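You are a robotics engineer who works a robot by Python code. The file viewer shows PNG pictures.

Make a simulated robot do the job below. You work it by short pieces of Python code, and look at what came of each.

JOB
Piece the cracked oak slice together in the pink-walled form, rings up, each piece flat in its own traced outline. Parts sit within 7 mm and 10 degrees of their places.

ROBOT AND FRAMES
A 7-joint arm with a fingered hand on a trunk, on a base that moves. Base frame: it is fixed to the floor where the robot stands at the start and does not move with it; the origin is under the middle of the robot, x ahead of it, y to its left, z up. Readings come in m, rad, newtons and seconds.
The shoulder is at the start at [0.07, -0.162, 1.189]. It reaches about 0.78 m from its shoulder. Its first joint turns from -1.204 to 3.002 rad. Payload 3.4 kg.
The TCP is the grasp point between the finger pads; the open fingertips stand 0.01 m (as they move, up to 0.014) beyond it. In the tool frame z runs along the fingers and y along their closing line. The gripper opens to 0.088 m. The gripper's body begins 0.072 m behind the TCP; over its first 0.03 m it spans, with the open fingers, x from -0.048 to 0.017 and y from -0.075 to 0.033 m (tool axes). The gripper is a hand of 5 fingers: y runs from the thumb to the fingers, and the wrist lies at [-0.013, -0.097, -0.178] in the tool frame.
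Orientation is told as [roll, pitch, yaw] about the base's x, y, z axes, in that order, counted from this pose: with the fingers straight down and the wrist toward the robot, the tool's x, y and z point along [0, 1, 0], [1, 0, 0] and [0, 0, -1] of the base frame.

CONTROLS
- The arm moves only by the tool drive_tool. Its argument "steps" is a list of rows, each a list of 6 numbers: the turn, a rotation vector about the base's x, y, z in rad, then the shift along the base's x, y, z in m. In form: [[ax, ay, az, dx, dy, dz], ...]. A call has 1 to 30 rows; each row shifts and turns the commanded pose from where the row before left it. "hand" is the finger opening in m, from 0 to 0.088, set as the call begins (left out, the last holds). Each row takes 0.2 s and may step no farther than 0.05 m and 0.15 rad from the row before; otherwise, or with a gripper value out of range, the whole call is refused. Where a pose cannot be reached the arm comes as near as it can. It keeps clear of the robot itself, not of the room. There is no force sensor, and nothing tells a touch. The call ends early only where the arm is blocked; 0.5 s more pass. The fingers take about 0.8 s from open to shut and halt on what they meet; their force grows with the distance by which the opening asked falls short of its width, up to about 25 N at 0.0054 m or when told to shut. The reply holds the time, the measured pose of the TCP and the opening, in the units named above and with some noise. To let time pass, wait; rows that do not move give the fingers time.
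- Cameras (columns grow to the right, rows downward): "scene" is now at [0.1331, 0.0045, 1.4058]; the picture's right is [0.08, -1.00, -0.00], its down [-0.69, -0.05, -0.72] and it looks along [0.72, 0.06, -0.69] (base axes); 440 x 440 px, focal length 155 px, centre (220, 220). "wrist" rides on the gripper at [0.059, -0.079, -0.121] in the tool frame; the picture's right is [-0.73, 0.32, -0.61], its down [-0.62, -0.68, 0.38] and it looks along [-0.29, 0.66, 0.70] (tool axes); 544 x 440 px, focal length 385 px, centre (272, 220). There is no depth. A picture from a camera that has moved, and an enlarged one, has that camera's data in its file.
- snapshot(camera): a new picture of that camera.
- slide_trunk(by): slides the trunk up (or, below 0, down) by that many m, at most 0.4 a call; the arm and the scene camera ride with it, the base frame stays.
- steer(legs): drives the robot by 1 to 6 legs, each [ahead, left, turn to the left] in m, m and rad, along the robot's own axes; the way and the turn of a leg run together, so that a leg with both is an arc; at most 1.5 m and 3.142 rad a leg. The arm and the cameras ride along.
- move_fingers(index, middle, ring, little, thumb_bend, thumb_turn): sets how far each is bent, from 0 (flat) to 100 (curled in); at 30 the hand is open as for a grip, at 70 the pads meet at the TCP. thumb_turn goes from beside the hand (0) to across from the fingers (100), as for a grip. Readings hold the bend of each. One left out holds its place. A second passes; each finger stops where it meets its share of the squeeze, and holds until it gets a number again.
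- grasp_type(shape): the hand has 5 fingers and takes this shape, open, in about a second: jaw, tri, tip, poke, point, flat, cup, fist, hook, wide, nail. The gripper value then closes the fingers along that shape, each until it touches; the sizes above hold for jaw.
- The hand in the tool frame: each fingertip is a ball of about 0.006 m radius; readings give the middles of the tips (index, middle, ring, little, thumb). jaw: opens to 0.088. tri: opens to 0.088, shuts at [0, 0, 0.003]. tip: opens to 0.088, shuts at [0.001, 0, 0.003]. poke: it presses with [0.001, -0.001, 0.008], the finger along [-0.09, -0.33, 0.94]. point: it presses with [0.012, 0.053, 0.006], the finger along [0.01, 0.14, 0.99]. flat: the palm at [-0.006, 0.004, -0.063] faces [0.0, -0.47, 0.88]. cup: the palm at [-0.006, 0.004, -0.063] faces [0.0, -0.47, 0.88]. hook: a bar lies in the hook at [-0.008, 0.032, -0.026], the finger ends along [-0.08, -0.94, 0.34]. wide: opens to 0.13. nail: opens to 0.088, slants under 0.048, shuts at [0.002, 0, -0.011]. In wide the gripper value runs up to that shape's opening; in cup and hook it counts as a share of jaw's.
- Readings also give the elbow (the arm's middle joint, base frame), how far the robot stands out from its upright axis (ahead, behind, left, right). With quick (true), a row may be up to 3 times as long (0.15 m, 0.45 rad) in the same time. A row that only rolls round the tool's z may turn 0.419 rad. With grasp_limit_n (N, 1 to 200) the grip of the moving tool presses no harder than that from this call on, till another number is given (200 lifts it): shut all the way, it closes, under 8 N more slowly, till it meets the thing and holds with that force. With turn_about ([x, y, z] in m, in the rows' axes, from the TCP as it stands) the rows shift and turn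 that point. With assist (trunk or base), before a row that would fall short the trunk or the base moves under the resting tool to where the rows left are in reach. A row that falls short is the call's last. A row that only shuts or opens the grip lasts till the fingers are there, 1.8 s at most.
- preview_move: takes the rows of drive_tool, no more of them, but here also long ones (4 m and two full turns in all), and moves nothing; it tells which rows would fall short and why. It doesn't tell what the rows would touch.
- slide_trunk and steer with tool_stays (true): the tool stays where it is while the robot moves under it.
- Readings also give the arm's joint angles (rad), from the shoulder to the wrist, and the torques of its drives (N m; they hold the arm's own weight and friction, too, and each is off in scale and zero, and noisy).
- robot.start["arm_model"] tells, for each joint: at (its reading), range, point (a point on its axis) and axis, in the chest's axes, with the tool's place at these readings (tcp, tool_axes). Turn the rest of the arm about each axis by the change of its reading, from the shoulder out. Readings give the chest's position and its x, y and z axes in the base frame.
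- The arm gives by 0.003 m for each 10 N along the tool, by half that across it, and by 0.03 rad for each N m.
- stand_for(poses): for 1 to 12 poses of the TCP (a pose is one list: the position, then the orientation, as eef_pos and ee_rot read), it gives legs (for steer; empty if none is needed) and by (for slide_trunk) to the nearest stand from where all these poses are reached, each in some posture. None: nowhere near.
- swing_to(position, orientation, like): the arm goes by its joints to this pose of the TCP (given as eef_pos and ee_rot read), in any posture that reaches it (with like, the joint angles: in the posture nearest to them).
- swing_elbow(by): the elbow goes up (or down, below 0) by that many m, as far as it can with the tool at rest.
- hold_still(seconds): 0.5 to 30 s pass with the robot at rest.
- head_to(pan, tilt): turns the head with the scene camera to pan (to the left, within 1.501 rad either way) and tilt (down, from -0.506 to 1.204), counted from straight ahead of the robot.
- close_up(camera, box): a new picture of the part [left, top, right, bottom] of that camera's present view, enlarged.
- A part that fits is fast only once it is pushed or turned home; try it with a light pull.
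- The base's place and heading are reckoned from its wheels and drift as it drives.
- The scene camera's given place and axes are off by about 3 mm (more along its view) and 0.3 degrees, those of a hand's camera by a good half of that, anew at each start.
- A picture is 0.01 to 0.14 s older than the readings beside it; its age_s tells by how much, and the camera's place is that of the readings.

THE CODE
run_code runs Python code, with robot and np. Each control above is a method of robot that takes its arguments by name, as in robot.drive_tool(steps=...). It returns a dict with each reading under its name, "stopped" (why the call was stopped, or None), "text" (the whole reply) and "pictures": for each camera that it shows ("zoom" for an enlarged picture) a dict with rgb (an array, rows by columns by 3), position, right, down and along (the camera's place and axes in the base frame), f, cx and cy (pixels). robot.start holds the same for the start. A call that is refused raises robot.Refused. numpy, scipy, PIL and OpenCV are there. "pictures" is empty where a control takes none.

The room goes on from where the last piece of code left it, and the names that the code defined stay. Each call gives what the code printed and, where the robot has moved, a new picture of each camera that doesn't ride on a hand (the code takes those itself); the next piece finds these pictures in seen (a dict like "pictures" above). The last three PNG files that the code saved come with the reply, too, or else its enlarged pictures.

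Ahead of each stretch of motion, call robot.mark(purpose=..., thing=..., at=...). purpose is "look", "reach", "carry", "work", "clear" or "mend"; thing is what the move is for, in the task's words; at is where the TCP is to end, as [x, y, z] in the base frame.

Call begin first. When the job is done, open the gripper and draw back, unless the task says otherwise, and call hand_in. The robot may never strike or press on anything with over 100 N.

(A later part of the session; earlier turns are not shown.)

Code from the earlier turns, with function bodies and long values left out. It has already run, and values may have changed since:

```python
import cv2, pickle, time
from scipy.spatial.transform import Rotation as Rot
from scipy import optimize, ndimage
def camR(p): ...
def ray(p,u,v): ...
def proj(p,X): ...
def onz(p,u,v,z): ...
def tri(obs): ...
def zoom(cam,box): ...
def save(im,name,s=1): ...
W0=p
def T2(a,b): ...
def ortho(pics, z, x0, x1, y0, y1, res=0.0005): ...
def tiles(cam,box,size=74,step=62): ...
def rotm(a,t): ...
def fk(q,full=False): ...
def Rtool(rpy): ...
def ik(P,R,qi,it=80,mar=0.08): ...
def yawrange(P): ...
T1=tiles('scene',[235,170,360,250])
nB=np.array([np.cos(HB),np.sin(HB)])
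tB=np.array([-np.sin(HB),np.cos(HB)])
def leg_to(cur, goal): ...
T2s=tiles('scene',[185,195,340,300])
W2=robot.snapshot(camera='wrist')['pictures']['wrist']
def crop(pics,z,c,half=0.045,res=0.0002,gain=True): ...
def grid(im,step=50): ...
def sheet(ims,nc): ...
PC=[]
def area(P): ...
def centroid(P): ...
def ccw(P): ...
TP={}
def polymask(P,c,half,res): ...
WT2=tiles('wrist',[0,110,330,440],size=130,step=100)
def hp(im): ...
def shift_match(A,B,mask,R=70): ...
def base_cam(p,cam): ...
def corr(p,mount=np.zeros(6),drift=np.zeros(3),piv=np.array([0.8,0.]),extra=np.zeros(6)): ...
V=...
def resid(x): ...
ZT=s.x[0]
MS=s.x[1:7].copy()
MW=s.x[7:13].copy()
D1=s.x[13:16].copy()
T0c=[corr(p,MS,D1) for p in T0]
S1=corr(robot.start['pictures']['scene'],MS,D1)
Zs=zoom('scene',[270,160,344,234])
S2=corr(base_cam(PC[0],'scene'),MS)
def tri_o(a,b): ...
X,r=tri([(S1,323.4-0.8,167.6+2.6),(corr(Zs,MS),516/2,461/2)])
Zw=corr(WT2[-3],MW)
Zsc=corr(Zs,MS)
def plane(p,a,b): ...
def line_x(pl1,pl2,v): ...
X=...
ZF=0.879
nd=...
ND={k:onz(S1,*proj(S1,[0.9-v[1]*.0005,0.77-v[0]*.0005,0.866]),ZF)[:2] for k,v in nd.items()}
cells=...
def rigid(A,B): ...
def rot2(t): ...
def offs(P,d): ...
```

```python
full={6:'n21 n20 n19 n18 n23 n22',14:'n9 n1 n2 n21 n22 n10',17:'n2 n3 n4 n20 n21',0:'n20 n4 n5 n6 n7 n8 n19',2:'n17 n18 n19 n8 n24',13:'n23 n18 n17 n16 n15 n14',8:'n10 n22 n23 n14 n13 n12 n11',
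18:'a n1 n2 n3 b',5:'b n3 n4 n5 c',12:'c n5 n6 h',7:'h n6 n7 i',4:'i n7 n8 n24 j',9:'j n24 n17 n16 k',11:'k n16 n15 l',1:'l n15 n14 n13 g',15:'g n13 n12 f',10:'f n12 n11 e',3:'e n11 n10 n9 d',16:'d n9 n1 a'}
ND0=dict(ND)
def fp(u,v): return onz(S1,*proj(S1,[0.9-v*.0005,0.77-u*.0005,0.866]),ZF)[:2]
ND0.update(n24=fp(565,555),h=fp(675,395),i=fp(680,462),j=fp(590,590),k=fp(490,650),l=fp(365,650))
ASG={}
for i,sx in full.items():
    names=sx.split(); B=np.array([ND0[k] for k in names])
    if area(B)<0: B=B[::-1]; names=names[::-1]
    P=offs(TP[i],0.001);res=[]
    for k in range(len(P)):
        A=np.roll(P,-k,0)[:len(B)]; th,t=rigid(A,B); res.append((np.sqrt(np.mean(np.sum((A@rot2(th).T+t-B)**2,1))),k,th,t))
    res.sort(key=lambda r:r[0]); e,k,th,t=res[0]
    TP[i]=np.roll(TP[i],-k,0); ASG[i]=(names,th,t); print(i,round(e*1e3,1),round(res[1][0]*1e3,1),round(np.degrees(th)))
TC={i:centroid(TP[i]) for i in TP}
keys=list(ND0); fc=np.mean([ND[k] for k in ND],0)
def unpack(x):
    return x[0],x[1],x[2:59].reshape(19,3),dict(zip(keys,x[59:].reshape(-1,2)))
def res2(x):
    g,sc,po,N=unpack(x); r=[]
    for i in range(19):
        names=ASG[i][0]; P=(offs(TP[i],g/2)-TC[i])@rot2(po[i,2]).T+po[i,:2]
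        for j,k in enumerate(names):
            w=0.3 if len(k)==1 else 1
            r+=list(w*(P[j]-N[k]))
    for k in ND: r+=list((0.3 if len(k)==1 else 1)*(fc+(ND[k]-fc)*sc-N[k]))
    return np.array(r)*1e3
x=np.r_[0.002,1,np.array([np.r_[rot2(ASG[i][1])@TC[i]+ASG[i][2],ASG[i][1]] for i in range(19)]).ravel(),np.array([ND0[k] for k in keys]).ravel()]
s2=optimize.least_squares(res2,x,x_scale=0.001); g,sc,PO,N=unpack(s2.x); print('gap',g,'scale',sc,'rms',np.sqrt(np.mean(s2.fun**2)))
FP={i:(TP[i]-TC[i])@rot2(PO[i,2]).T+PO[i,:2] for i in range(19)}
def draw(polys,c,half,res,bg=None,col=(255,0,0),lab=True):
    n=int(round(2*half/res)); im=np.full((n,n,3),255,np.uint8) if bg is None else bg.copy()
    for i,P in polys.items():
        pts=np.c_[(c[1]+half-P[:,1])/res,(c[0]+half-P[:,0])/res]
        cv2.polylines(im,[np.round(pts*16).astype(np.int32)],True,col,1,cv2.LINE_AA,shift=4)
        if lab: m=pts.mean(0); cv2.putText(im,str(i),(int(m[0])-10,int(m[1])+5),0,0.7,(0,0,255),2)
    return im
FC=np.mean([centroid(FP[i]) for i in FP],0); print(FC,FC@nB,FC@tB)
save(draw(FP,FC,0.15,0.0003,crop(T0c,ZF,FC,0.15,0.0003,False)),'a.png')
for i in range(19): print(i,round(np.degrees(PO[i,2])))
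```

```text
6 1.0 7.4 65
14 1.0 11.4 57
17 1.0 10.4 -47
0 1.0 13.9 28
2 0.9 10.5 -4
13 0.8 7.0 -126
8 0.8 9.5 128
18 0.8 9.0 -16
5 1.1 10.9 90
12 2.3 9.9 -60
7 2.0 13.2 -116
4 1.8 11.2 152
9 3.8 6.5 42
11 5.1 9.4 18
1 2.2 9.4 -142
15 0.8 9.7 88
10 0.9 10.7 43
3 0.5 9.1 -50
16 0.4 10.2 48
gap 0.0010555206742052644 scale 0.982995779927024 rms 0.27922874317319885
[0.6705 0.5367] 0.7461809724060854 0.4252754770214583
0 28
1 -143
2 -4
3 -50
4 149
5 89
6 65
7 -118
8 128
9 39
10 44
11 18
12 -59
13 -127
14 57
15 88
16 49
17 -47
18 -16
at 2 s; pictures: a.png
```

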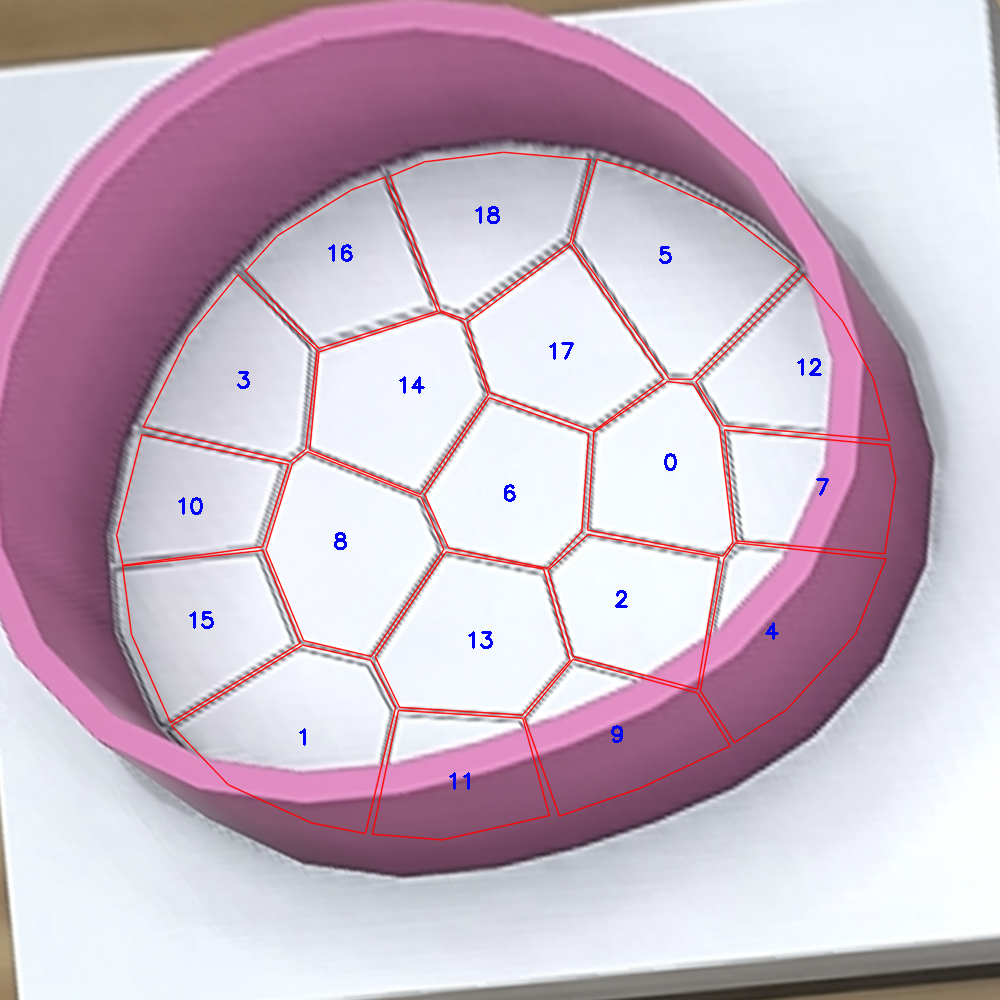

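```python
OUT=[18,5,12,7,4,9,11,1,15,10,3,16]; INN=[6,14,17,0,2,13,8]
def segdist(p,P):
    A=P;B=np.roll(P,-1,0);E=B-A; t=np.clip(((p-A)*E).sum(1)/(E*E).sum(1),0,1); C=A+t[:,None]*E; d=np.linalg.norm(C-p,axis=1); return d,C,t
def contact(P,x,side,r=0.006):
    # P in grip coords (x lateral, y closing). ball coming from side (+1/-1). returns y of ball centre, normal, margin to the face ends
    best=None
    A=P;B=np.roll(P,-1,0)
    sg=1 if area(P)>0 else -1
    for a,b in zip(A,B):
        e=b-a;L=np.linalg.norm(e);u=e/L;n=sg*np.array([u[1],-u[0]])
        if n[1]*side>0.05:
            cx=x-r*n[0]; t=(cx-a[0])/u[0]
            if 0<=t<=L:
                y=a[1]+t*u[1]+r*n[1]
                if best is None or y*side>best[0]*side: best=(y,n,min(t,L-t),a,b)
        if abs(a[0]-x)<r:
            dy=np.sqrt(r*r-(a[0]-x)**2); y=a[1]+side*dy
            if best is None or y*side>best[0]*side+1e-9: best=(y,np.array([x-a[0],side*dy])/r,-1e-4,a,a)
    return best
def gcoords(P,c,psi):
    ydir=np.array([np.cos(psi),np.sin(psi)]); xdir=np.array([-np.sin(psi),np.cos(psi)])
    return np.c_[(P-c)@xdir,(P-c)@ydir],xdir,ydir
XI,XM,XT=0.005,-0.009,0.0
def grasp_eval(P,psi,off):
    c=centroid(P); G,xd,yd=gcoords(P,c,psi); G=G-[off,0]
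    worst=0; out=None
    for dx in(0,-0.003,0.003):
        cs=[contact(G,XI+dx,1),contact(G,XM+dx,1),contact(G,XT+dx,-1)]
        if any(k is None for k in cs): return None
        ang=[np.degrees(np.arctan2(k[1][0],abs(k[1][1]))) for k in cs]
        worst=max(worst,max(map(abs,ang)))
        if dx==0: out=(cs,ang)
    cs,ang=out
    yf=(cs[0][0]+cs[1][0])/2; yt=cs[2][0]; mid=(yf+yt)/2
    tcp=c+xd*off+yd*mid
    tips=np.array([c+xd*(off+x)+yd*k[0] for x,k in zip((XI,XM,XT),cs)])
    return dict(psi=psi,off=off,worst=worst,ang=np.round(ang),w=yf-yt-0.012,tcp=tcp,tips=tips,skew=cs[0][0]-cs[1][0],com=-off,yd=yd,xd=xd)
from scipy.spatial import ConvexHull
def wallpoly():
    A=np.vstack([FP[i] for i in OUT]); H=ConvexHull(A); return offs(A[H.vertices],0.001)
WALL=wallpoly()
def wallclear(g,op=0.004):
    pts=g['tips']+np.array([1,1,-1])[:,None]*g['yd']*op
    return min(cv2.pointPolygonTest((WALL*1000).astype(np.float32),tuple(map(float,p*1000)),True) for p in pts)/1000-0.0075
GR={}
def all_grasps():
  for i in range(19):
    L=[]
    for psi in np.radians(np.arange(-180,180,3)):
        best=None
        for off in np.arange(-0.009,0.0121,0.0015):
            g=grasp_eval(FP[i],psi,off)
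            if g is None: continue
            g['wall']=wallclear(g); g['cost']=g['worst']+0.8*abs(off-0.001)*1e3+0.3*abs(g['skew'])*1e3
            if best is None or g['cost']+5*(g['wall']<0.001)<best['cost']+5*(best['wall']<0.001): best=g
        if best: L.append(best)
    GR[i]=L
all_grasps()
for i in range(19):
    L=GR[i]; cs=np.array([g['cost'] for g in L]); loc=[k for k in range(len(L)) if cs[k]<=cs[k-1] and cs[k]<cs[(k+1)%len(L)] and cs[k]<36]
    print(i,'turn',round(np.degrees(PO[i,2])))
    for k in sorted(loc,key=lambda k:cs[k])[:6]:
        g=L[k]; print('   place %4d pick %4d  worst %2d off %4.1f w %2d wall %3d'%(np.degrees(g['psi']),(np.degrees(g['psi']-PO[i,2])+180)%360-180,g['worst'],g['off']*1e3,g['w']*1e3,g['wall']*1e3),g['ang'])
```

```text
-2. 23.]
   place -168 pick  163  worst 22 off  1.5 w 47 wall  35 [-23. -23. -23.]
1 turn -143
   place  162 pick  -54  worst  6 off  1.5 w 49 wall -16 [-7. -7. -6.]
   place  -18 pick  125  worst  6 off -0.0 w 49 wall -16 [6. 6. 7.]
   place   -3 pick  140  worst  9 off -7.5 w 51 wall -16 [-9. -9.  8.]
   place  119 pick  -96  worst 13 off -6.0 w 58 wall -16 [14. 14.  3.]
   place  135 pick  -81  worst 20 off  1.5 w 54 wall -16 [20. -1. 18.]
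   place  -57 pick   86  worst 22 off  1.5 w 55 wall -16 [ -6.  -6. -11.]
2 turn -4
   place  -12 pick   -7  worst  2 off  1.5 w 38 wall  20 [2. 2. 3.]
   place  168 pick  172  worst  2 off  1.5 w 38 wall  15 [-3. -3. -2.]
   place  -87 pick  -82  worst 13 off  1.5 w 46 wall  20 [-12. -12. -13.]
   place   93 pick   97  worst 13 off  1.5 w 45 wall  23 [13. 13. 12.]
   place -119 pick -115  worst 20 off  1.5 w 51 wall   7 [21. 21. 18.]
   place   54 pick   58  worst 26 off  1.5 w 52 wall   9 [ -3. -12. -27.]
3 turn -50
   place -105 pick  -55  worst 11 off  1.5 w 42 wall -16 [ 8.  8. 11.]
   place   75 pick  124  worst 11 off  3.0 w 43 wall -16 [-11. -11.  -8.]
   place   36 pick   85  worst 14 off -1.5 w 50 wall -16 [15. 15. -2.]
   place   51 pick  100  worst 13 off  6.0 w 47 wall -16 [13. -0. 13.]
   place  153 pick -157  worst 16 off  1.5 w 44 wall   3 [14. 14. 17.]
   place  -29 pick   19  worst 16 off  1.5 w 44 wall   1 [-14. -14. -17.]
4 turn 149
   place -135 pick   76  worst  9 off  6.0 w 45 wall -16 [ 3.  3. -9.]
   place   78 pick  -70  worst 12 off -4.5 w 43 wall -16 [ 2.  2. 10.]
   place -117 pick   94  worst 16 off  1.5 w 40 wall -16 [-15. -15. -17.]
   place   63 pick  -85  worst 16 off  1.5 w 40 wall -16 [17. 17. 15.]
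   place -123 pick   88  worst 11 off 10.5 w 44 wall -16 [11. -9.  3.]
   place  -99 pick  112  worst 15 off 12.0 w 44 wall -16 [-13. -13.   1.]
5 turn 89
   place  135 pick   45  worst  9 off  1.5 w 43 wall -16 [-9. -9. -7.]
   place   59 pick  -29  worst 13 off  1.5 w 60 wall  -2 [14. 14. 14.]
   place -119 pick  150  worst 13 off  1.5 w 61 wall   1 [-14. -14. -14.]
   place  -48 pick -137  worst 10 off -4.5 w 45 wall -16 [10. 10.  6.]
   place  -39 pick -128  worst 15 off  1.5 w 42 wall -16 [14.  1. 15.]
   place   -3 pick  -92  worst 21 off -1.5 w 55 wall -16 [-22. -22.  -2.]
6 turn 65
   place  165 pick  100  worst  4 off  1.5 w 44 wall  61 [3. 3. 5.]
   place  -14 pick  -79  worst  4 off  1.5 w 44 wall  59 [-5. -5. -3.]
   place   51 pick  -13  worst  5 off  1.5 w 45 wall  60 [5. 5. 4.]
   place  -81 pick -145  worst 15 off -0.0 w 47 wall  69 [-13. -13. -15.]
   place   72 pick    7  worst 15 off  1.5 w 44 wall  67 [-16. -16. -14.]
   place -108 pick -172  worst 15 off  4.5 w 42 wall  65 [14. 14. 16.]
7 turn -118
   place   -6 pick  112  worst  1 off  1.5 w 32 wall   4 [ 1.  1. -1.]
   place  174 pick  -67  worst  1 off  1.5 w 32 wall   8 [ 1.  1. -1.]
   place   99 pick -142  worst  2 off -3.0 w 49 wall -16 [-3. -3. -2.]
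   place   90 pick -151  worst  8 off  1.5 w 48 wall -16 [6. 6. 9.]
   place  -90 pick   28  worst 11 off  1.5 w 48 wall -16 [11. -9. -6.]
   place  -27 pick   91  worst 22 off  1.5 w 36 wall  -5 [ 22.  22. -22.]
8 turn 128
   place  114 pick  -14  worst  1 off  1.5 w 49 wall  28 [-1. -1.  1.]
   place  -18 pick -146  worst  4 off  1.5 w 52 wall  32 [-4. -4. -5.]
   place  162 pick   33  worst  4 off  7.5 w 51 wall  32 [5. 5. 4.]
   place -117 pick  114  worst  9 off  1.5 w 47 wall  28 [ -7.  -7. -10.]
   place   63 pick  -65  worst  9 off  1.5 w 47 wall  28 [10. 10.  7.]
   place  -66 pick  165  worst 14 off -0.0 w 49 wall  30 [-1. -1.  1.]
9 turn 39
   place  114 pick   75  worst  7 off  1.5 w 52 wall   0 [-4. -4. -8.]
   place  -66 pick -104  worst  7 off -6.0 w 53 wall  -5 [8. 8. 4.]
   place -144 pick  177  worst 17 off  1.5 w 43 wall -16 [-11. -17. -12.]
   place    3 pick  -35  worst 18 off  1.5 w 38 wall -16 [-18. -18. -16.]
   place -177 pick  144  worst 18 off -0.0 w 38 wall -16 [16. 16. 18.]
   place   45 pick    6  worst 19 off  4.5 w 41 wall -16 [ 5.  5. 20.]
10 turn 44
   place   75 pick   31  worst  2 off  1.5 w 43 wall -16 [1. 1. 3.]
   place -105 pick -148  worst  2 off  4.5 w 43 wall -16 [-3. -3. -1.]
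   place  177 pick  133  worst 10 off  1.5 w 32 wall   5 [11. 11.  8.]
   place   -3 pick  -46  worst 10 off -0.0 w 32 wall   2 [ -8.  -8. -11.]
   place    9 pick  -34  worst 20 off  1.5 w 33 wall  -5 [-20. -20.   1.]
   place  156 pick  112  worst 31 off  1.5 w 37 wall  -6 [ 32.  32. -13.]
11 turn 18
   place   -6 pick  -23  worst  2 off  6.0 w 38 wall -16 [ 2.  2. -1.]
   place -177 pick  165  worst  9 off  1.5 w 36 wall -16 [10. -8.  7.]
   place  171 pick  153  worst  5 off -9.0 w 38 wall -16 [ 4.  4. -5.]
   place   90 pick   72  worst 15 off  1.5 w 46 wall   1 [-12. -12. -15.]
   place  -87 pick -104  worst 14 off  6.0 w 44 wall   2 [12. 12. 15.]
   place  -93 pick -110  worst 18 off  1.5 w 46 wall  -6 [18. 18.  9.]
12 turn -59
   place  -63 pick   -4  worst  5 off -0.0 w 46 wall -16 [ 1.  1. -5.]
   place  -57 pick    1  worst  7 off  1.5 w 46 wall -16 [ 7. -5.  1.]
   place  153 pick -148  worst 22 off  1.5 w 41 wall -16 [22. 22. 23.]
   place  -27 pick   31  worst 23 off  4.5 w 45 wall -16 [-22. -23. -22.]
   place  119 pick  178  worst 24 off -3.0 w 46 wall -16 [2. 2. 2.]
   place   21 pick   79  worst 25 off  1.5 w 41 wall  -6 [24. 24. 26.]
13 turn -127
   place  174 pick  -59  worst  3 off  1.5 w 46 wall  18 [2. 2. 4.]
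   place   -6 pick  120  worst  3 off  1.5 w 46 wall  20 [-4. -4. -2.]
   place   54 pick -179  worst  5 off  1.5 w 47 wall  21 [2. 2. 5.]
   place  -69 pick   57  worst  4 off  1.5 w 55 wall  36 [-5. -5. -5.]
   place -126 pick    0  worst  5 off  1.5 w 47 wall  18 [-5. -5. -2.]
   place  117 pick -116  worst 17 off  1.5 w 55 wall  27 [-1. -1. 11.]
14 turn 57
   place  156 pick   98  worst  2 off  4.5 w 52 wall  32 [ 2.  2. -1.]
   place   96 pick   38  worst 12 off -1.5 w 51 wall  23 [-11. -11. -13.]
   place -111 pick -168  worst 15 off  1.5 w 48 wall  19 [-13. -13. -16.]
   place   72 pick   14  worst 16 off  4.5 w 46 wall  18 [13. 13. 16.]
   place  -84 pick -141  worst 12 off 10.5 w 48 wall  23 [13. 13. 11.]
   place   36 pick  -21  worst 19 off  1.5 w 45 wall  18 [-18. -18. -20.]
15 turn 88
   place  -66 pick -153  worst  2 off  1.5 w 45 wall -16 [-2. -2.  0.]
   place  114 pick   26  worst  2 off  6.0 w 45 wall -16 [-0. -0.  2.]
   place  105 pick   17  worst  8 off  1.5 w 45 wall -16 [ 9. -8. -7.]
   place   18 pick  -69  worst 13 off  1.5 w 41 wall   3 [-12. -12. -13.]
   place -162 pick  110  worst 13 off  1.5 w 40 wall   1 [13. 13. 12.]
   place -174 pick   98  worst 25 off  1.5 w 42 wall  -6 [25. 25. -0.]
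16 turn 49
   place -156 pick  155  worst  7 off  1.5 w 40 wall -16 [-7. -7. -8.]
   place   24 pick  -24  worst  7 off  1.5 w 39 wall -16 [8. 8. 7.]
   place  -57 pick -105  worst 11 off  1.5 w 44 wall   1 [-12. -12. -11.]
   place  123 pick   74  worst 11 off  3.0 w 43 wall   1 [11. 11. 12.]
   place  114 pick   65  worst 19 off  1.5 w 45 wall  -5 [20. 20.  3.]
   place  -78 pick -126  worst 31 off  1.5 w 49 wall  -7 [  9.   9. -32.]
17 turn -47
   place   36 pick   83  worst  0 off  1.5 w 48 wall  20 [ 1.  1. -0.]
   place -144 pick  -96  worst  0 off  6.0 w 48 wall  21 [ 0.  0. -1.]
   place  -63 pick  -15  worst  9 off  1.5 w 44 wall  24 [8. 8. 9.]
   place  117 pick  164  worst  9 off -6.0 w 42 wall  24 [-9. -9. -8.]
   place  -39 pick    8  worst 18 off  1.5 w 42 wall  17 [-16. -16. -18.]
   place  144 pick -168  worst 19 off  1.5 w 41 wall  21 [15. 15. 19.]
18 turn -16
   place   21 pick   37  worst 15 off  1.5 w 41 wall -16 [-14. -14. -15.]
   place -159 pick -142  worst 15 off  1.5 w 41 wall -16 [15. 15. 14.]
   place -147 pick -130  worst 10 off -9.0 w 46 wall -16 [ 3.  3. 10.]
   place   -6 pick   10  worst 13 off  6.0 w 49 wall -16 [13.  1. 14.]
   place  -87 pick  -70  worst 17 off  3.0 w 52 wall   0 [-17. -17. -18.]
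   place   93 pick  109  worst 17 off  4.5 w 48 wall   1 [18. 18. 17.]
at 2 s; pictures: none, as the robot has not moved
```

```python
ST={}
def upd(r):
    ST.update({k:v for k,v in r.items() if k not in('pictures','text')}); return r
upd(r)
def pose(): return np.array(ST['eef_pos'],float),Rtool(ST['ee_rot'])
def show(r,keys=('time','eef_pos','ee_rot','finger_gap','joint angles','stopped')):
    print({k:r.get(k) for k in keys})
def path_rows(P0,Ra,way,step=0.04,rstep=0.13,ease=True):
    # way: list of (P,R); straight pieces, rounded by resampling; returns rows
    Ps=[P0]+[np.array(w[0],float) for w in way]; Rs=[Ra]+[w[1] for w in way]
    rv=[w[2] if len(w)>2 else Rot.from_matrix(Rs[i+1]@Rs[i].T).as_rotvec() for i,w in enumerate(way)]
    rows=[]
    for i in range(len(way)):
        d=Ps[i+1]-Ps[i]; n=max(1,int(np.ceil(max(np.linalg.norm(d)/step,np.linalg.norm(rv[i])/rstep)-1e-6)))
        rows+=[list(np.r_[rv[i]/n,d/n])]*n
    return [[float(v) for v in r] for r in rows]
def drive(rows,**kw):
    out=None
    for k in range(0,len(rows),30):
        out=upd(robot.drive_tool(steps=rows[k:k+30],**kw))
        if out['stopped']: print('STOPPED',out['stopped']); break
    return out
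def goto(way,step=0.04,rstep=0.13,**kw):
    P,R=pose(); return drive(path_rows(P,R,way,step,rstep),**kw)
def wrap(a): return (a+np.pi)%(2*np.pi)-np.pi
def pick_grasp(i,deg):
    return min(GR[i],key=lambda g:abs(wrap(g['psi']-np.radians(deg))))
def to_tray(i,p): return (p-PO[i,:2])@rot2(PO[i,2])+TC[i]
g=pick_grasp(10,-3); tcp=to_tray(10,g['tcp']); psi=g['psi']-PO[10,2]; print(tcp,np.degrees(psi),g)
P,R=pose()
rows=path_rows(P,R,[(np.r_[tcp,ZT+0.10],Rtool([0,0,psi])),(np.r_[tcp,ZT-0.004],Rtool([0,0,psi]))])
print(robot.preview_move(steps=rows)['text'])
robot.mark(purpose='reach',thing='oak piece 10',at=[float(tcp[0]),float(tcp[1]),float(ZT-0.004)])
r=upd(robot.grasp_type(shape='tri')); print(r['text'])
r=goto([(np.r_[tcp,ZT+0.11],Rtool([0,0,psi]))],hand=0.056); print(r['text'])
Wa=robot.snapshot(camera='wrist')['pictures']['wrist']; save(Wa['rgb'],'w.png',2)
```

```text
Traceback (most recent call last):
  File "code19", line 5, in <module>
    upd(r)
    ~~~^^^
  File "code19", line 4, in upd
    ST.update({k:v for k,v in r.items() if k not in('pictures','text')}); return r
                              ^^^^^^^
AttributeError: 'list' object has no attribute 'items'
at 2 s; pictures: none, as the robot has not moved
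```

```python
ST={'eef_pos':[0.6943,-0.2251,1.1767],'ee_rot':[0.001,0.0,0.16]}
def upd(r):
    ST.update({k:v for k,v in r.items() if k not in('pictures','text')}); return r
def pose(): return np.array(ST['eef_pos'],float),Rtool(ST['ee_rot'])
def show(r,keys=('time','eef_pos','ee_rot','finger_gap','joint angles','stopped')):
    print({k:r.get(k) for k in keys})
def path_rows(P0,Ra,way,step=0.04,rstep=0.13):
    Ps=[P0]+[np.array(w[0],float) for w in way]; Rs=[Ra]+[w[1] for w in way]
    rv=[np.array(w[2],float) if len(w)>2 else Rot.from_matrix(Rs[i+1]@Rs[i].T).as_rotvec() for i,w in enumerate(way)]
    rows=[]
    for i in range(len(way)):
        d=Ps[i+1]-Ps[i]; n=max(1,int(np.ceil(max(np.linalg.norm(d)/step,np.linalg.norm(rv[i])/rstep)-1e-6)))
        rows+=[list(np.r_[rv[i]/n,d/n])]*n
    return [[float(v) for v in r] for r in rows]
def drive(rows,**kw):
    out=None
    for k in range(0,len(rows),30):
        out=upd(robot.drive_tool(steps=rows[k:k+30],**kw))
        if out['stopped']: print('STOPPED',out['stopped']); break
    return out
def goto(way,step=0.04,rstep=0.13,**kw):
    P,R=pose(); return drive(path_rows(P,R,way,step,rstep),**kw)
def wrap(a): return (a+np.pi)%(2*np.pi)-np.pi
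def pick_grasp(i,deg):
    return min(GR[i],key=lambda g:abs(wrap(g['psi']-np.radians(deg))))
def to_tray(i,p): return (p-PO[i,:2])@rot2(PO[i,2])+TC[i]
g=pick_grasp(10,-3); tcp=to_tray(10,g['tcp']); psi=g['psi']-PO[10,2]; print(tcp,np.degrees(psi),g)
P,R=pose()
rows=path_rows(P,R,[(np.r_[tcp,ZT+0.10],Rtool([0,0,psi])),(np.r_[tcp,ZT-0.004],Rtool([0,0,psi]))])
pv=robot.preview_move(steps=rows); print(pv)
```

```text
[ 0.8509 -0.3463] -46.560328394779454 {'psi': np.float64(-0.05235987755982989), 'off': np.float64(-1.734723475976807e-18), 'worst': np.float64(10.627249976764698), 'ang': array([ -8.,  -8., -11.]), 'w': np.float64(0.03283006495457742), 'tcp': array([0.6702, 0.6281]), 'tips': array([[0.6939, 0.6319],
       [0.691 , 0.618 ],
       [0.6478, 0.6293]]), 'skew': np.float64(0.0020863905746062623), 'com': np.float64(1.734723475976807e-18), 'yd': array([ 0.9986, -0.0523]), 'xd': array([0.0523, 0.9986]), 'wall': 0.0021023030966206054, 'cost': np.float64(12.053167149146578)}
{'stopped': None, 'text': 'every row is in reach\nfingertips at the last pose, as now bent (base frame): [[0.889, -0.379, 0.88], [0.88, -0.39, 0.88], [0.87, -0.399, 0.883], [0.859, -0.407, 0.899], [0.817, -0.311, 0.881]]', 'every row is in reach': '', 'fingertips at the last pose, as now bent (base frame)': [[0.889, -0.379, 0.88], [0.88, -0.39, 0.88], [0.87, -0.399, 0.883], [0.859, -0.407, 0.899], [0.817, -0.311, 0.881]], 'pictures': {}}
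at 2 s; pictures: scene
```

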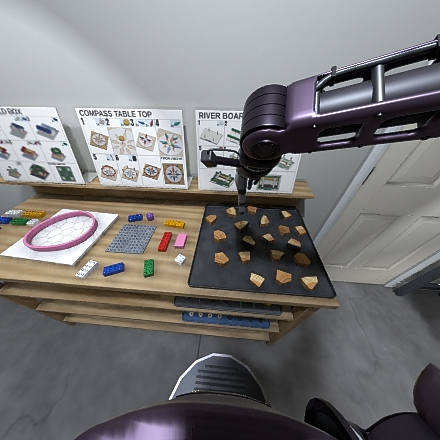

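```python
robot.mark(purpose='reach',thing='oak piece 10',at=[float(tcp[0]),float(tcp[1]),float(ZT-0.004)])
r=upd(robot.grasp_type(shape='tri')); print(r['text'])
r=goto([(np.r_[tcp,ZT+0.10],Rtool([0,0,psi]))],hand=0.056); print(r['text'])
Wa=robot.snapshot(camera='wrist')['pictures']['wrist']; save(Wa['rgb'],'w.png',2)
print({k:v for k,v in Wa.items() if k!='rgb'})
```

```text
time: 3.3
eef_pos: [0.6954, -0.2264, 1.175]
ee_rot: [0.003, 0.001, 0.16]
finger_gap: 0.0864
shape: tri
bend: [31.0, 30.0, 92.0, 93.0, 33.0, 97.0]
fingertips: [[0.0067, 0.0491, 0.0026], [-0.0066, 0.0502, 0.0021], [-0.0208, -0.0066, -0.0419], [-0.03, -0.0082, -0.0482], [0.0, -0.0505, 0.001]]
joint angles: [2.454, 0.464, -2.011, 2.016, 1.627, -1.183, 1.494]
joint torques: [9.78, -1.63, 4.69, -3.0, -0.43, -0.01, 0.16]
elbow: [0.5411, -0.5047, 1.4045]
trunk travel left (down, up): [-0.675, 0.265]
robot x, y, heading: [0.2452, -0.274, 0.164]
stands out: [0.52, 0.261, 0.261, 0.346]
chest position: [0.2424, -0.2751, 1.1885]
chest axes: [[0.9871, 0.1598, -0.0006], [-0.1598, 0.9871, 0.0013], [0.0008, -0.0012, 1.0]]
head pan, tilt: [0.075, 0.759]
time: 5.6
eef_pos: [0.8531, -0.3453, 0.9867]
ee_rot: [-0.004, 0.0, -0.813]
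finger_gap: 0.0565
shape: tri
bend: [44.0, 45.0, 95.0, 96.0, 45.0, 99.0]
fingertips: [[0.0066, 0.0339, 0.0037], [-0.0066, 0.0341, 0.0032], [-0.0209, -0.0053, -0.046], [-0.0313, -0.0064, -0.0518], [0.0003, -0.0356, 0.0026]]
joint angles: [1.979, 0.34, -2.361, 1.475, 1.433, -1.271, 2.08]
joint torques: [13.94, -0.63, 4.13, -2.02, -0.48, -0.19, 0.12]
elbow: [0.627, -0.4597, 1.2896]
joints allow a turn about the tool's z of: [0.524, -1.222]
trunk travel left (down, up): [-0.675, 0.265]
robot x, y, heading: [0.2452, -0.274, 0.164]
stands out: [0.631, 0.261, 0.261, 0.323]
chest position: [0.2426, -0.2749, 1.1884]
chest axes: [[0.9871, 0.1598, -0.0008], [-0.1598, 0.9871, 0.0012], [0.001, -0.001, 1.0]]
head pan, tilt: [0.075, 0.759]
{'position': array([ 0.8403, -0.2475,  1.1066]), 'right': array([-0.306 , -0.7311,  0.6098]), 'down': array([-0.9218,  0.0674, -0.3817]), 'along': array([ 0.238 , -0.6789, -0.6946]), 'f': 385.0, 'cx': 272.0, 'cy': 220.0, 'age_s': 0.034}
at 6 s; pictures: scene, w.png
```

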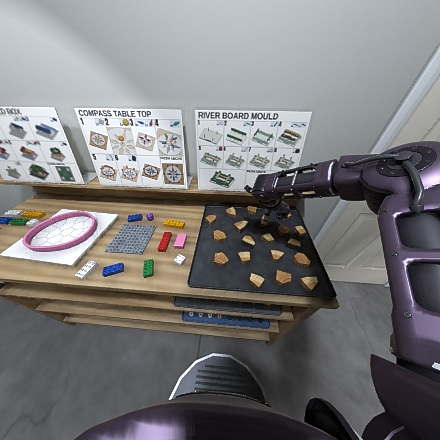

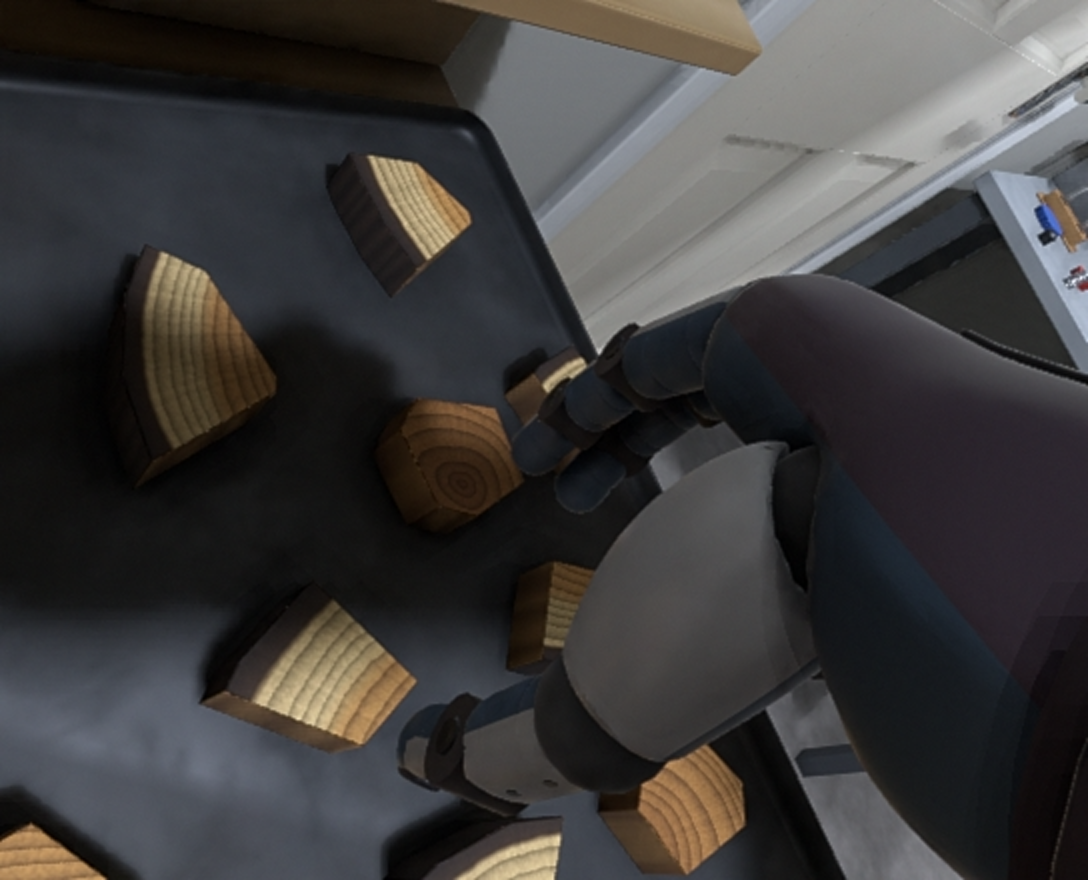

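```python
XI,XM,XT=0.0066,-0.0066,0.0
# observations: piece centroid seen in pictures (raw cameras)
VIEWS={}; OBS=[]
def addview(name,pics,cam,stand,ids,guess=None,thr=0.7,verbose=True,half=0.05):
    raw=base_cam(pics[0],cam); m=MS if cam=='scene' else MW; d=DR.get(stand,np.zeros(3))
    pc=[corr(p,m,d) for p in pics]; cc=corr(raw,m,d)
    VIEWS[name]=(raw,cam,stand)
    for i in ids:
        c=TC[i];res=0.00025
        B0=crop(pc,ZT,c,half,res,False)
        if B0.mean()<5: continue
        mk=cv2.dilate(polymask(TP[i],c,half,res),np.ones((5,5),np.uint8))
        A=hp(crop([corr(PC[i],MS0)],ZT0,TC0[i],half,res,False))
        dx,dy,sc=shift_match(A,hp(B0),mk)
        if sc>thr:
            OBS.append((name,i,proj(cc,np.r_[c+[-dy*res,-dx*res],ZT])))
            if verbose: print(name,i,round(-dy*res*1e3,2),round(-dx*res*1e3,2),round(sc,2))
DR={0:np.zeros(3),1:D1.copy()}; MS0=MS.copy(); ZT0=ZT; TC0={i:TC[i].copy() for i in TC}; TP0={i:TP[i].copy() for i in TP}
addview('S2',T2s,'scene',0,range(19),verbose=False); addview('S1',T1,'scene',1,range(19),verbose=False)
addview('W2',WT2,'wrist',0,range(19),verbose=False); addview('W0',[W0],'wrist',1,[0,14],verbose=False)
addview('Wa',[Wa],'wrist',0,[3,4,6,10,13,9],thr=0.6)
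T3s=tiles('scene',[185,195,340,300]); addview('S3',T3s,'scene',0,range(19))
def bundle():
    names=list(VIEWS); stands=[k for k in DR if k!=0]
    def un(x):
        return x[0],x[1:7],x[7:13],x[13:51].reshape(19,2),dict([(0,np.zeros(3))]+list(zip(stands,x[51:51+3*len(stands)].reshape(-1,3)))),x[51+3*len(stands):].reshape(-1,6)
    def f(x):
        z,ms,mw,C,D,ex=un(x)
        cams={k:corr(VIEWS[k][0],ms if VIEWS[k][1]=='scene' else mw,D[VIEWS[k][2]],extra=ex[j]) for j,k in enumerate(names)}
        r=[(onz(cams[n],*uv,z)[:2]-C[i])/0.00012 for n,i,uv in OBS]
        r+=[ms/np.array([.002,.002,.004,.004,.004,.004]),mw/np.array([.0012,.0012,.002,.002,.002,.002]),(ex/np.array([.0008]*3+[.0015]*3)).ravel()]+[D[k]/[.008,.008,.01] for k in stands]
        return np.concatenate(r)
    x=np.r_[ZT,MS,MW,np.array([TC[i] for i in range(19)]).ravel(),np.array([DR[k] for k in stands]).ravel(),np.zeros(6*len(names))]
    s=optimize.least_squares(f,x,loss='soft_l1',x_scale=0.001); sd=np.sqrt(np.diag(np.linalg.inv(s.jac.T@s.jac)))
    print('z,ms,mw',s.x[:13],'\nsd',sd[:13],'rms',np.sqrt(np.mean(s.fun[:2*len(OBS)]**2)))
    return un(s.x)
B=bundle(); print(B[5]); print((B[3]-np.array([TC[i] for i in range(19)]))[[10,0,18]])
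```

```text
Wa 3 0.25 -2.94 0.93
Wa 4 0.42 -2.59 0.92
Wa 6 -0.02 -2.34 0.85
Wa 10 0.1 -2.16 0.83
S3 0 0.11 -0.29 0.96
S3 1 0.16 -0.29 0.97
S3 2 0.04 -0.28 0.96
S3 5 0.02 -0.33 0.94
S3 6 0.11 -0.3 0.9
S3 7 0.04 -0.17 0.98
S3 8 0.24 -0.31 0.98
S3 9 0.15 -0.27 0.94
S3 10 0.09 -0.33 0.88
S3 11 0.16 -0.2 0.94
S3 12 0.18 -0.3 0.93
S3 13 0.06 -0.23 0.95
S3 14 0.22 -0.28 0.99
S3 15 0.22 -0.29 0.97
S3 16 0.23 -0.31 0.99
S3 17 0.2 -0.28 0.99
S3 18 0.2 -0.23 0.98
z,ms,mw [ 0.8877 -0.0004  0.0024  0.0031  0.0042  0.0038 -0.0012  0.0003 -0.     -0.0022 -0.0025 -0.0007 -0.0014] 
sd [0.0023 0.0013 0.0014 0.0025 0.0013 0.0021 0.002  0.0011 0.001  0.0019 0.0021 0.0016 0.002 ] rms 0.18323816286875236
[[ 0.0002  0.0001  0.0002  0.0001  0.0002  0.0002]
 [-0.0001 -0.0001 -0.     -0.0001 -0.0001 -0.0003]
 [ 0.0006 -0.0002 -0.0005 -0.0001  0.001   0.0011]
 [-0.0003  0.0003  0.0004 -0.0017 -0.0009 -0.0004]
 [-0.0001 -0.0001 -0.0002  0.0003 -0.0005 -0.0019]
 [-0.0002  0.0003 -0.      0.0004  0.0003  0.    ]]
[[-0.0005 -0.0015]
 [ 0.     -0.0013]
 [-0.001  -0.0013]]
at 6 s; pictures: 084_zoom.png, 085_zoom.png, 086_zoom.png
```

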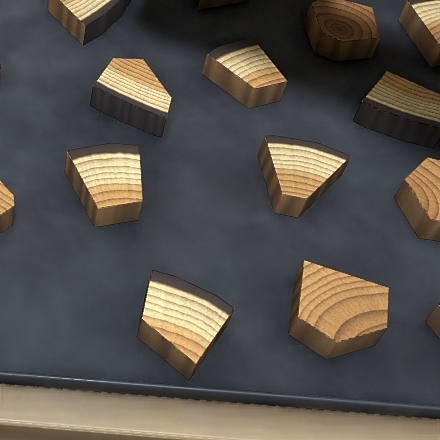

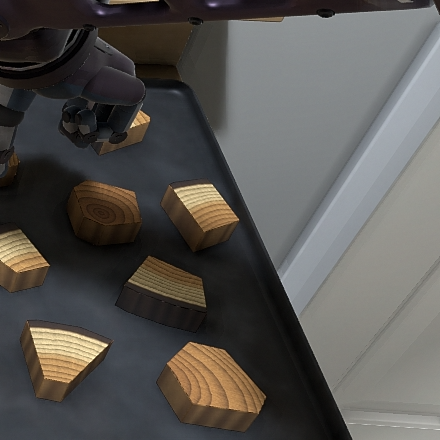

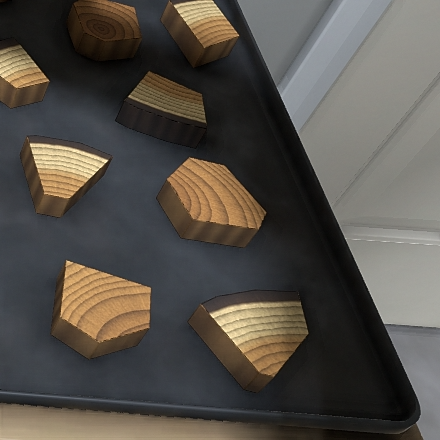

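```python
def apply_bundle(B):
    global ZT,MS,MW
    ZT=B[0];MS=B[1].copy();MW=B[2].copy()
    for i in range(19):
        TP[i]=TP[i]-TC[i]+B[3][i]; TC[i]=B[3][i].copy()
    DR.update(B[4])
apply_bundle(B)
CS=[]
def camsample(p,eef,rot):
    Rt=Rtool(rot); CS.append((Rt.T@(p['position']-np.array(eef)),Rt.T@camR(p).T))
camsample(W0,[0.4556,-0.027,1.1773],[0.002,0,0]);camsample(W2,[0.6943,-0.2251,1.1767],[0.001,0,0.16]);camsample(Wa,ST['eef_pos'],ST['ee_rot'])
for c in CS: print(c[0],c[1].T.ravel())
def toolcam():
    pos=np.array([0.059,-0.079,-0.121]); R=Rot.from_matrix([c[1] for c in CS]).mean().as_matrix(); return pos,R
CT,CR=toolcam()
def in_tool(p,m=None):
    q=dict(p); q.update(position=CT,right=CR[:,0],down=CR[:,1],along=CR[:,2]); return corr(q,MW if m is None else m)
def ball(im,p,X,r,col=(0,255,0),s=1):
    d=X-p['position']; d/=np.linalg.norm(d); a=np.cross(d,[0,0,1]);a/=np.linalg.norm(a);b=np.cross(d,a)
    t=np.linspace(0,2*np.pi,40); uv=proj(p,X+r*(np.outer(np.cos(t),a)+np.outer(np.sin(t),b)))*s-0.5
    cv2.polylines(im,[np.round(uv*16).astype(np.int32)],True,col,1,cv2.LINE_AA,shift=4)
def gam(im,g=0.6): return (255*(im/255.)**g).astype(np.uint8)
Za=zoom('wrist',[170,170,400,420]); pt=in_tool(Za); im=cv2.resize(gam(Za['rgb']),None,fx=2,fy=2,interpolation=cv2.INTER_CUBIC)
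for k in(0,1,4): ball(im,pt,np.array(ST['fingertips'][k]),0.006,s=2)
save(im,'a.png')
Zb=zoom('scene',[240,170,314,244]); save(gam(Zb['rgb']),'b.png',2)
```

```text
[ 0.0595 -0.0785 -0.1195] [-0.7248  0.3222 -0.609  -0.6245 -0.6805  0.3833 -0.2909  0.6582  0.6944]
[ 0.0594 -0.0796 -0.1194] [-0.725   0.3231 -0.6082 -0.6246 -0.6804  0.3832 -0.2901  0.6577  0.6951]
[ 0.0574 -0.0798 -0.1201] [-0.7272  0.3207 -0.6069 -0.6217 -0.6825  0.3842 -0.291   0.6567  0.6958]
at 6 s; pictures: a.png, b.png
```

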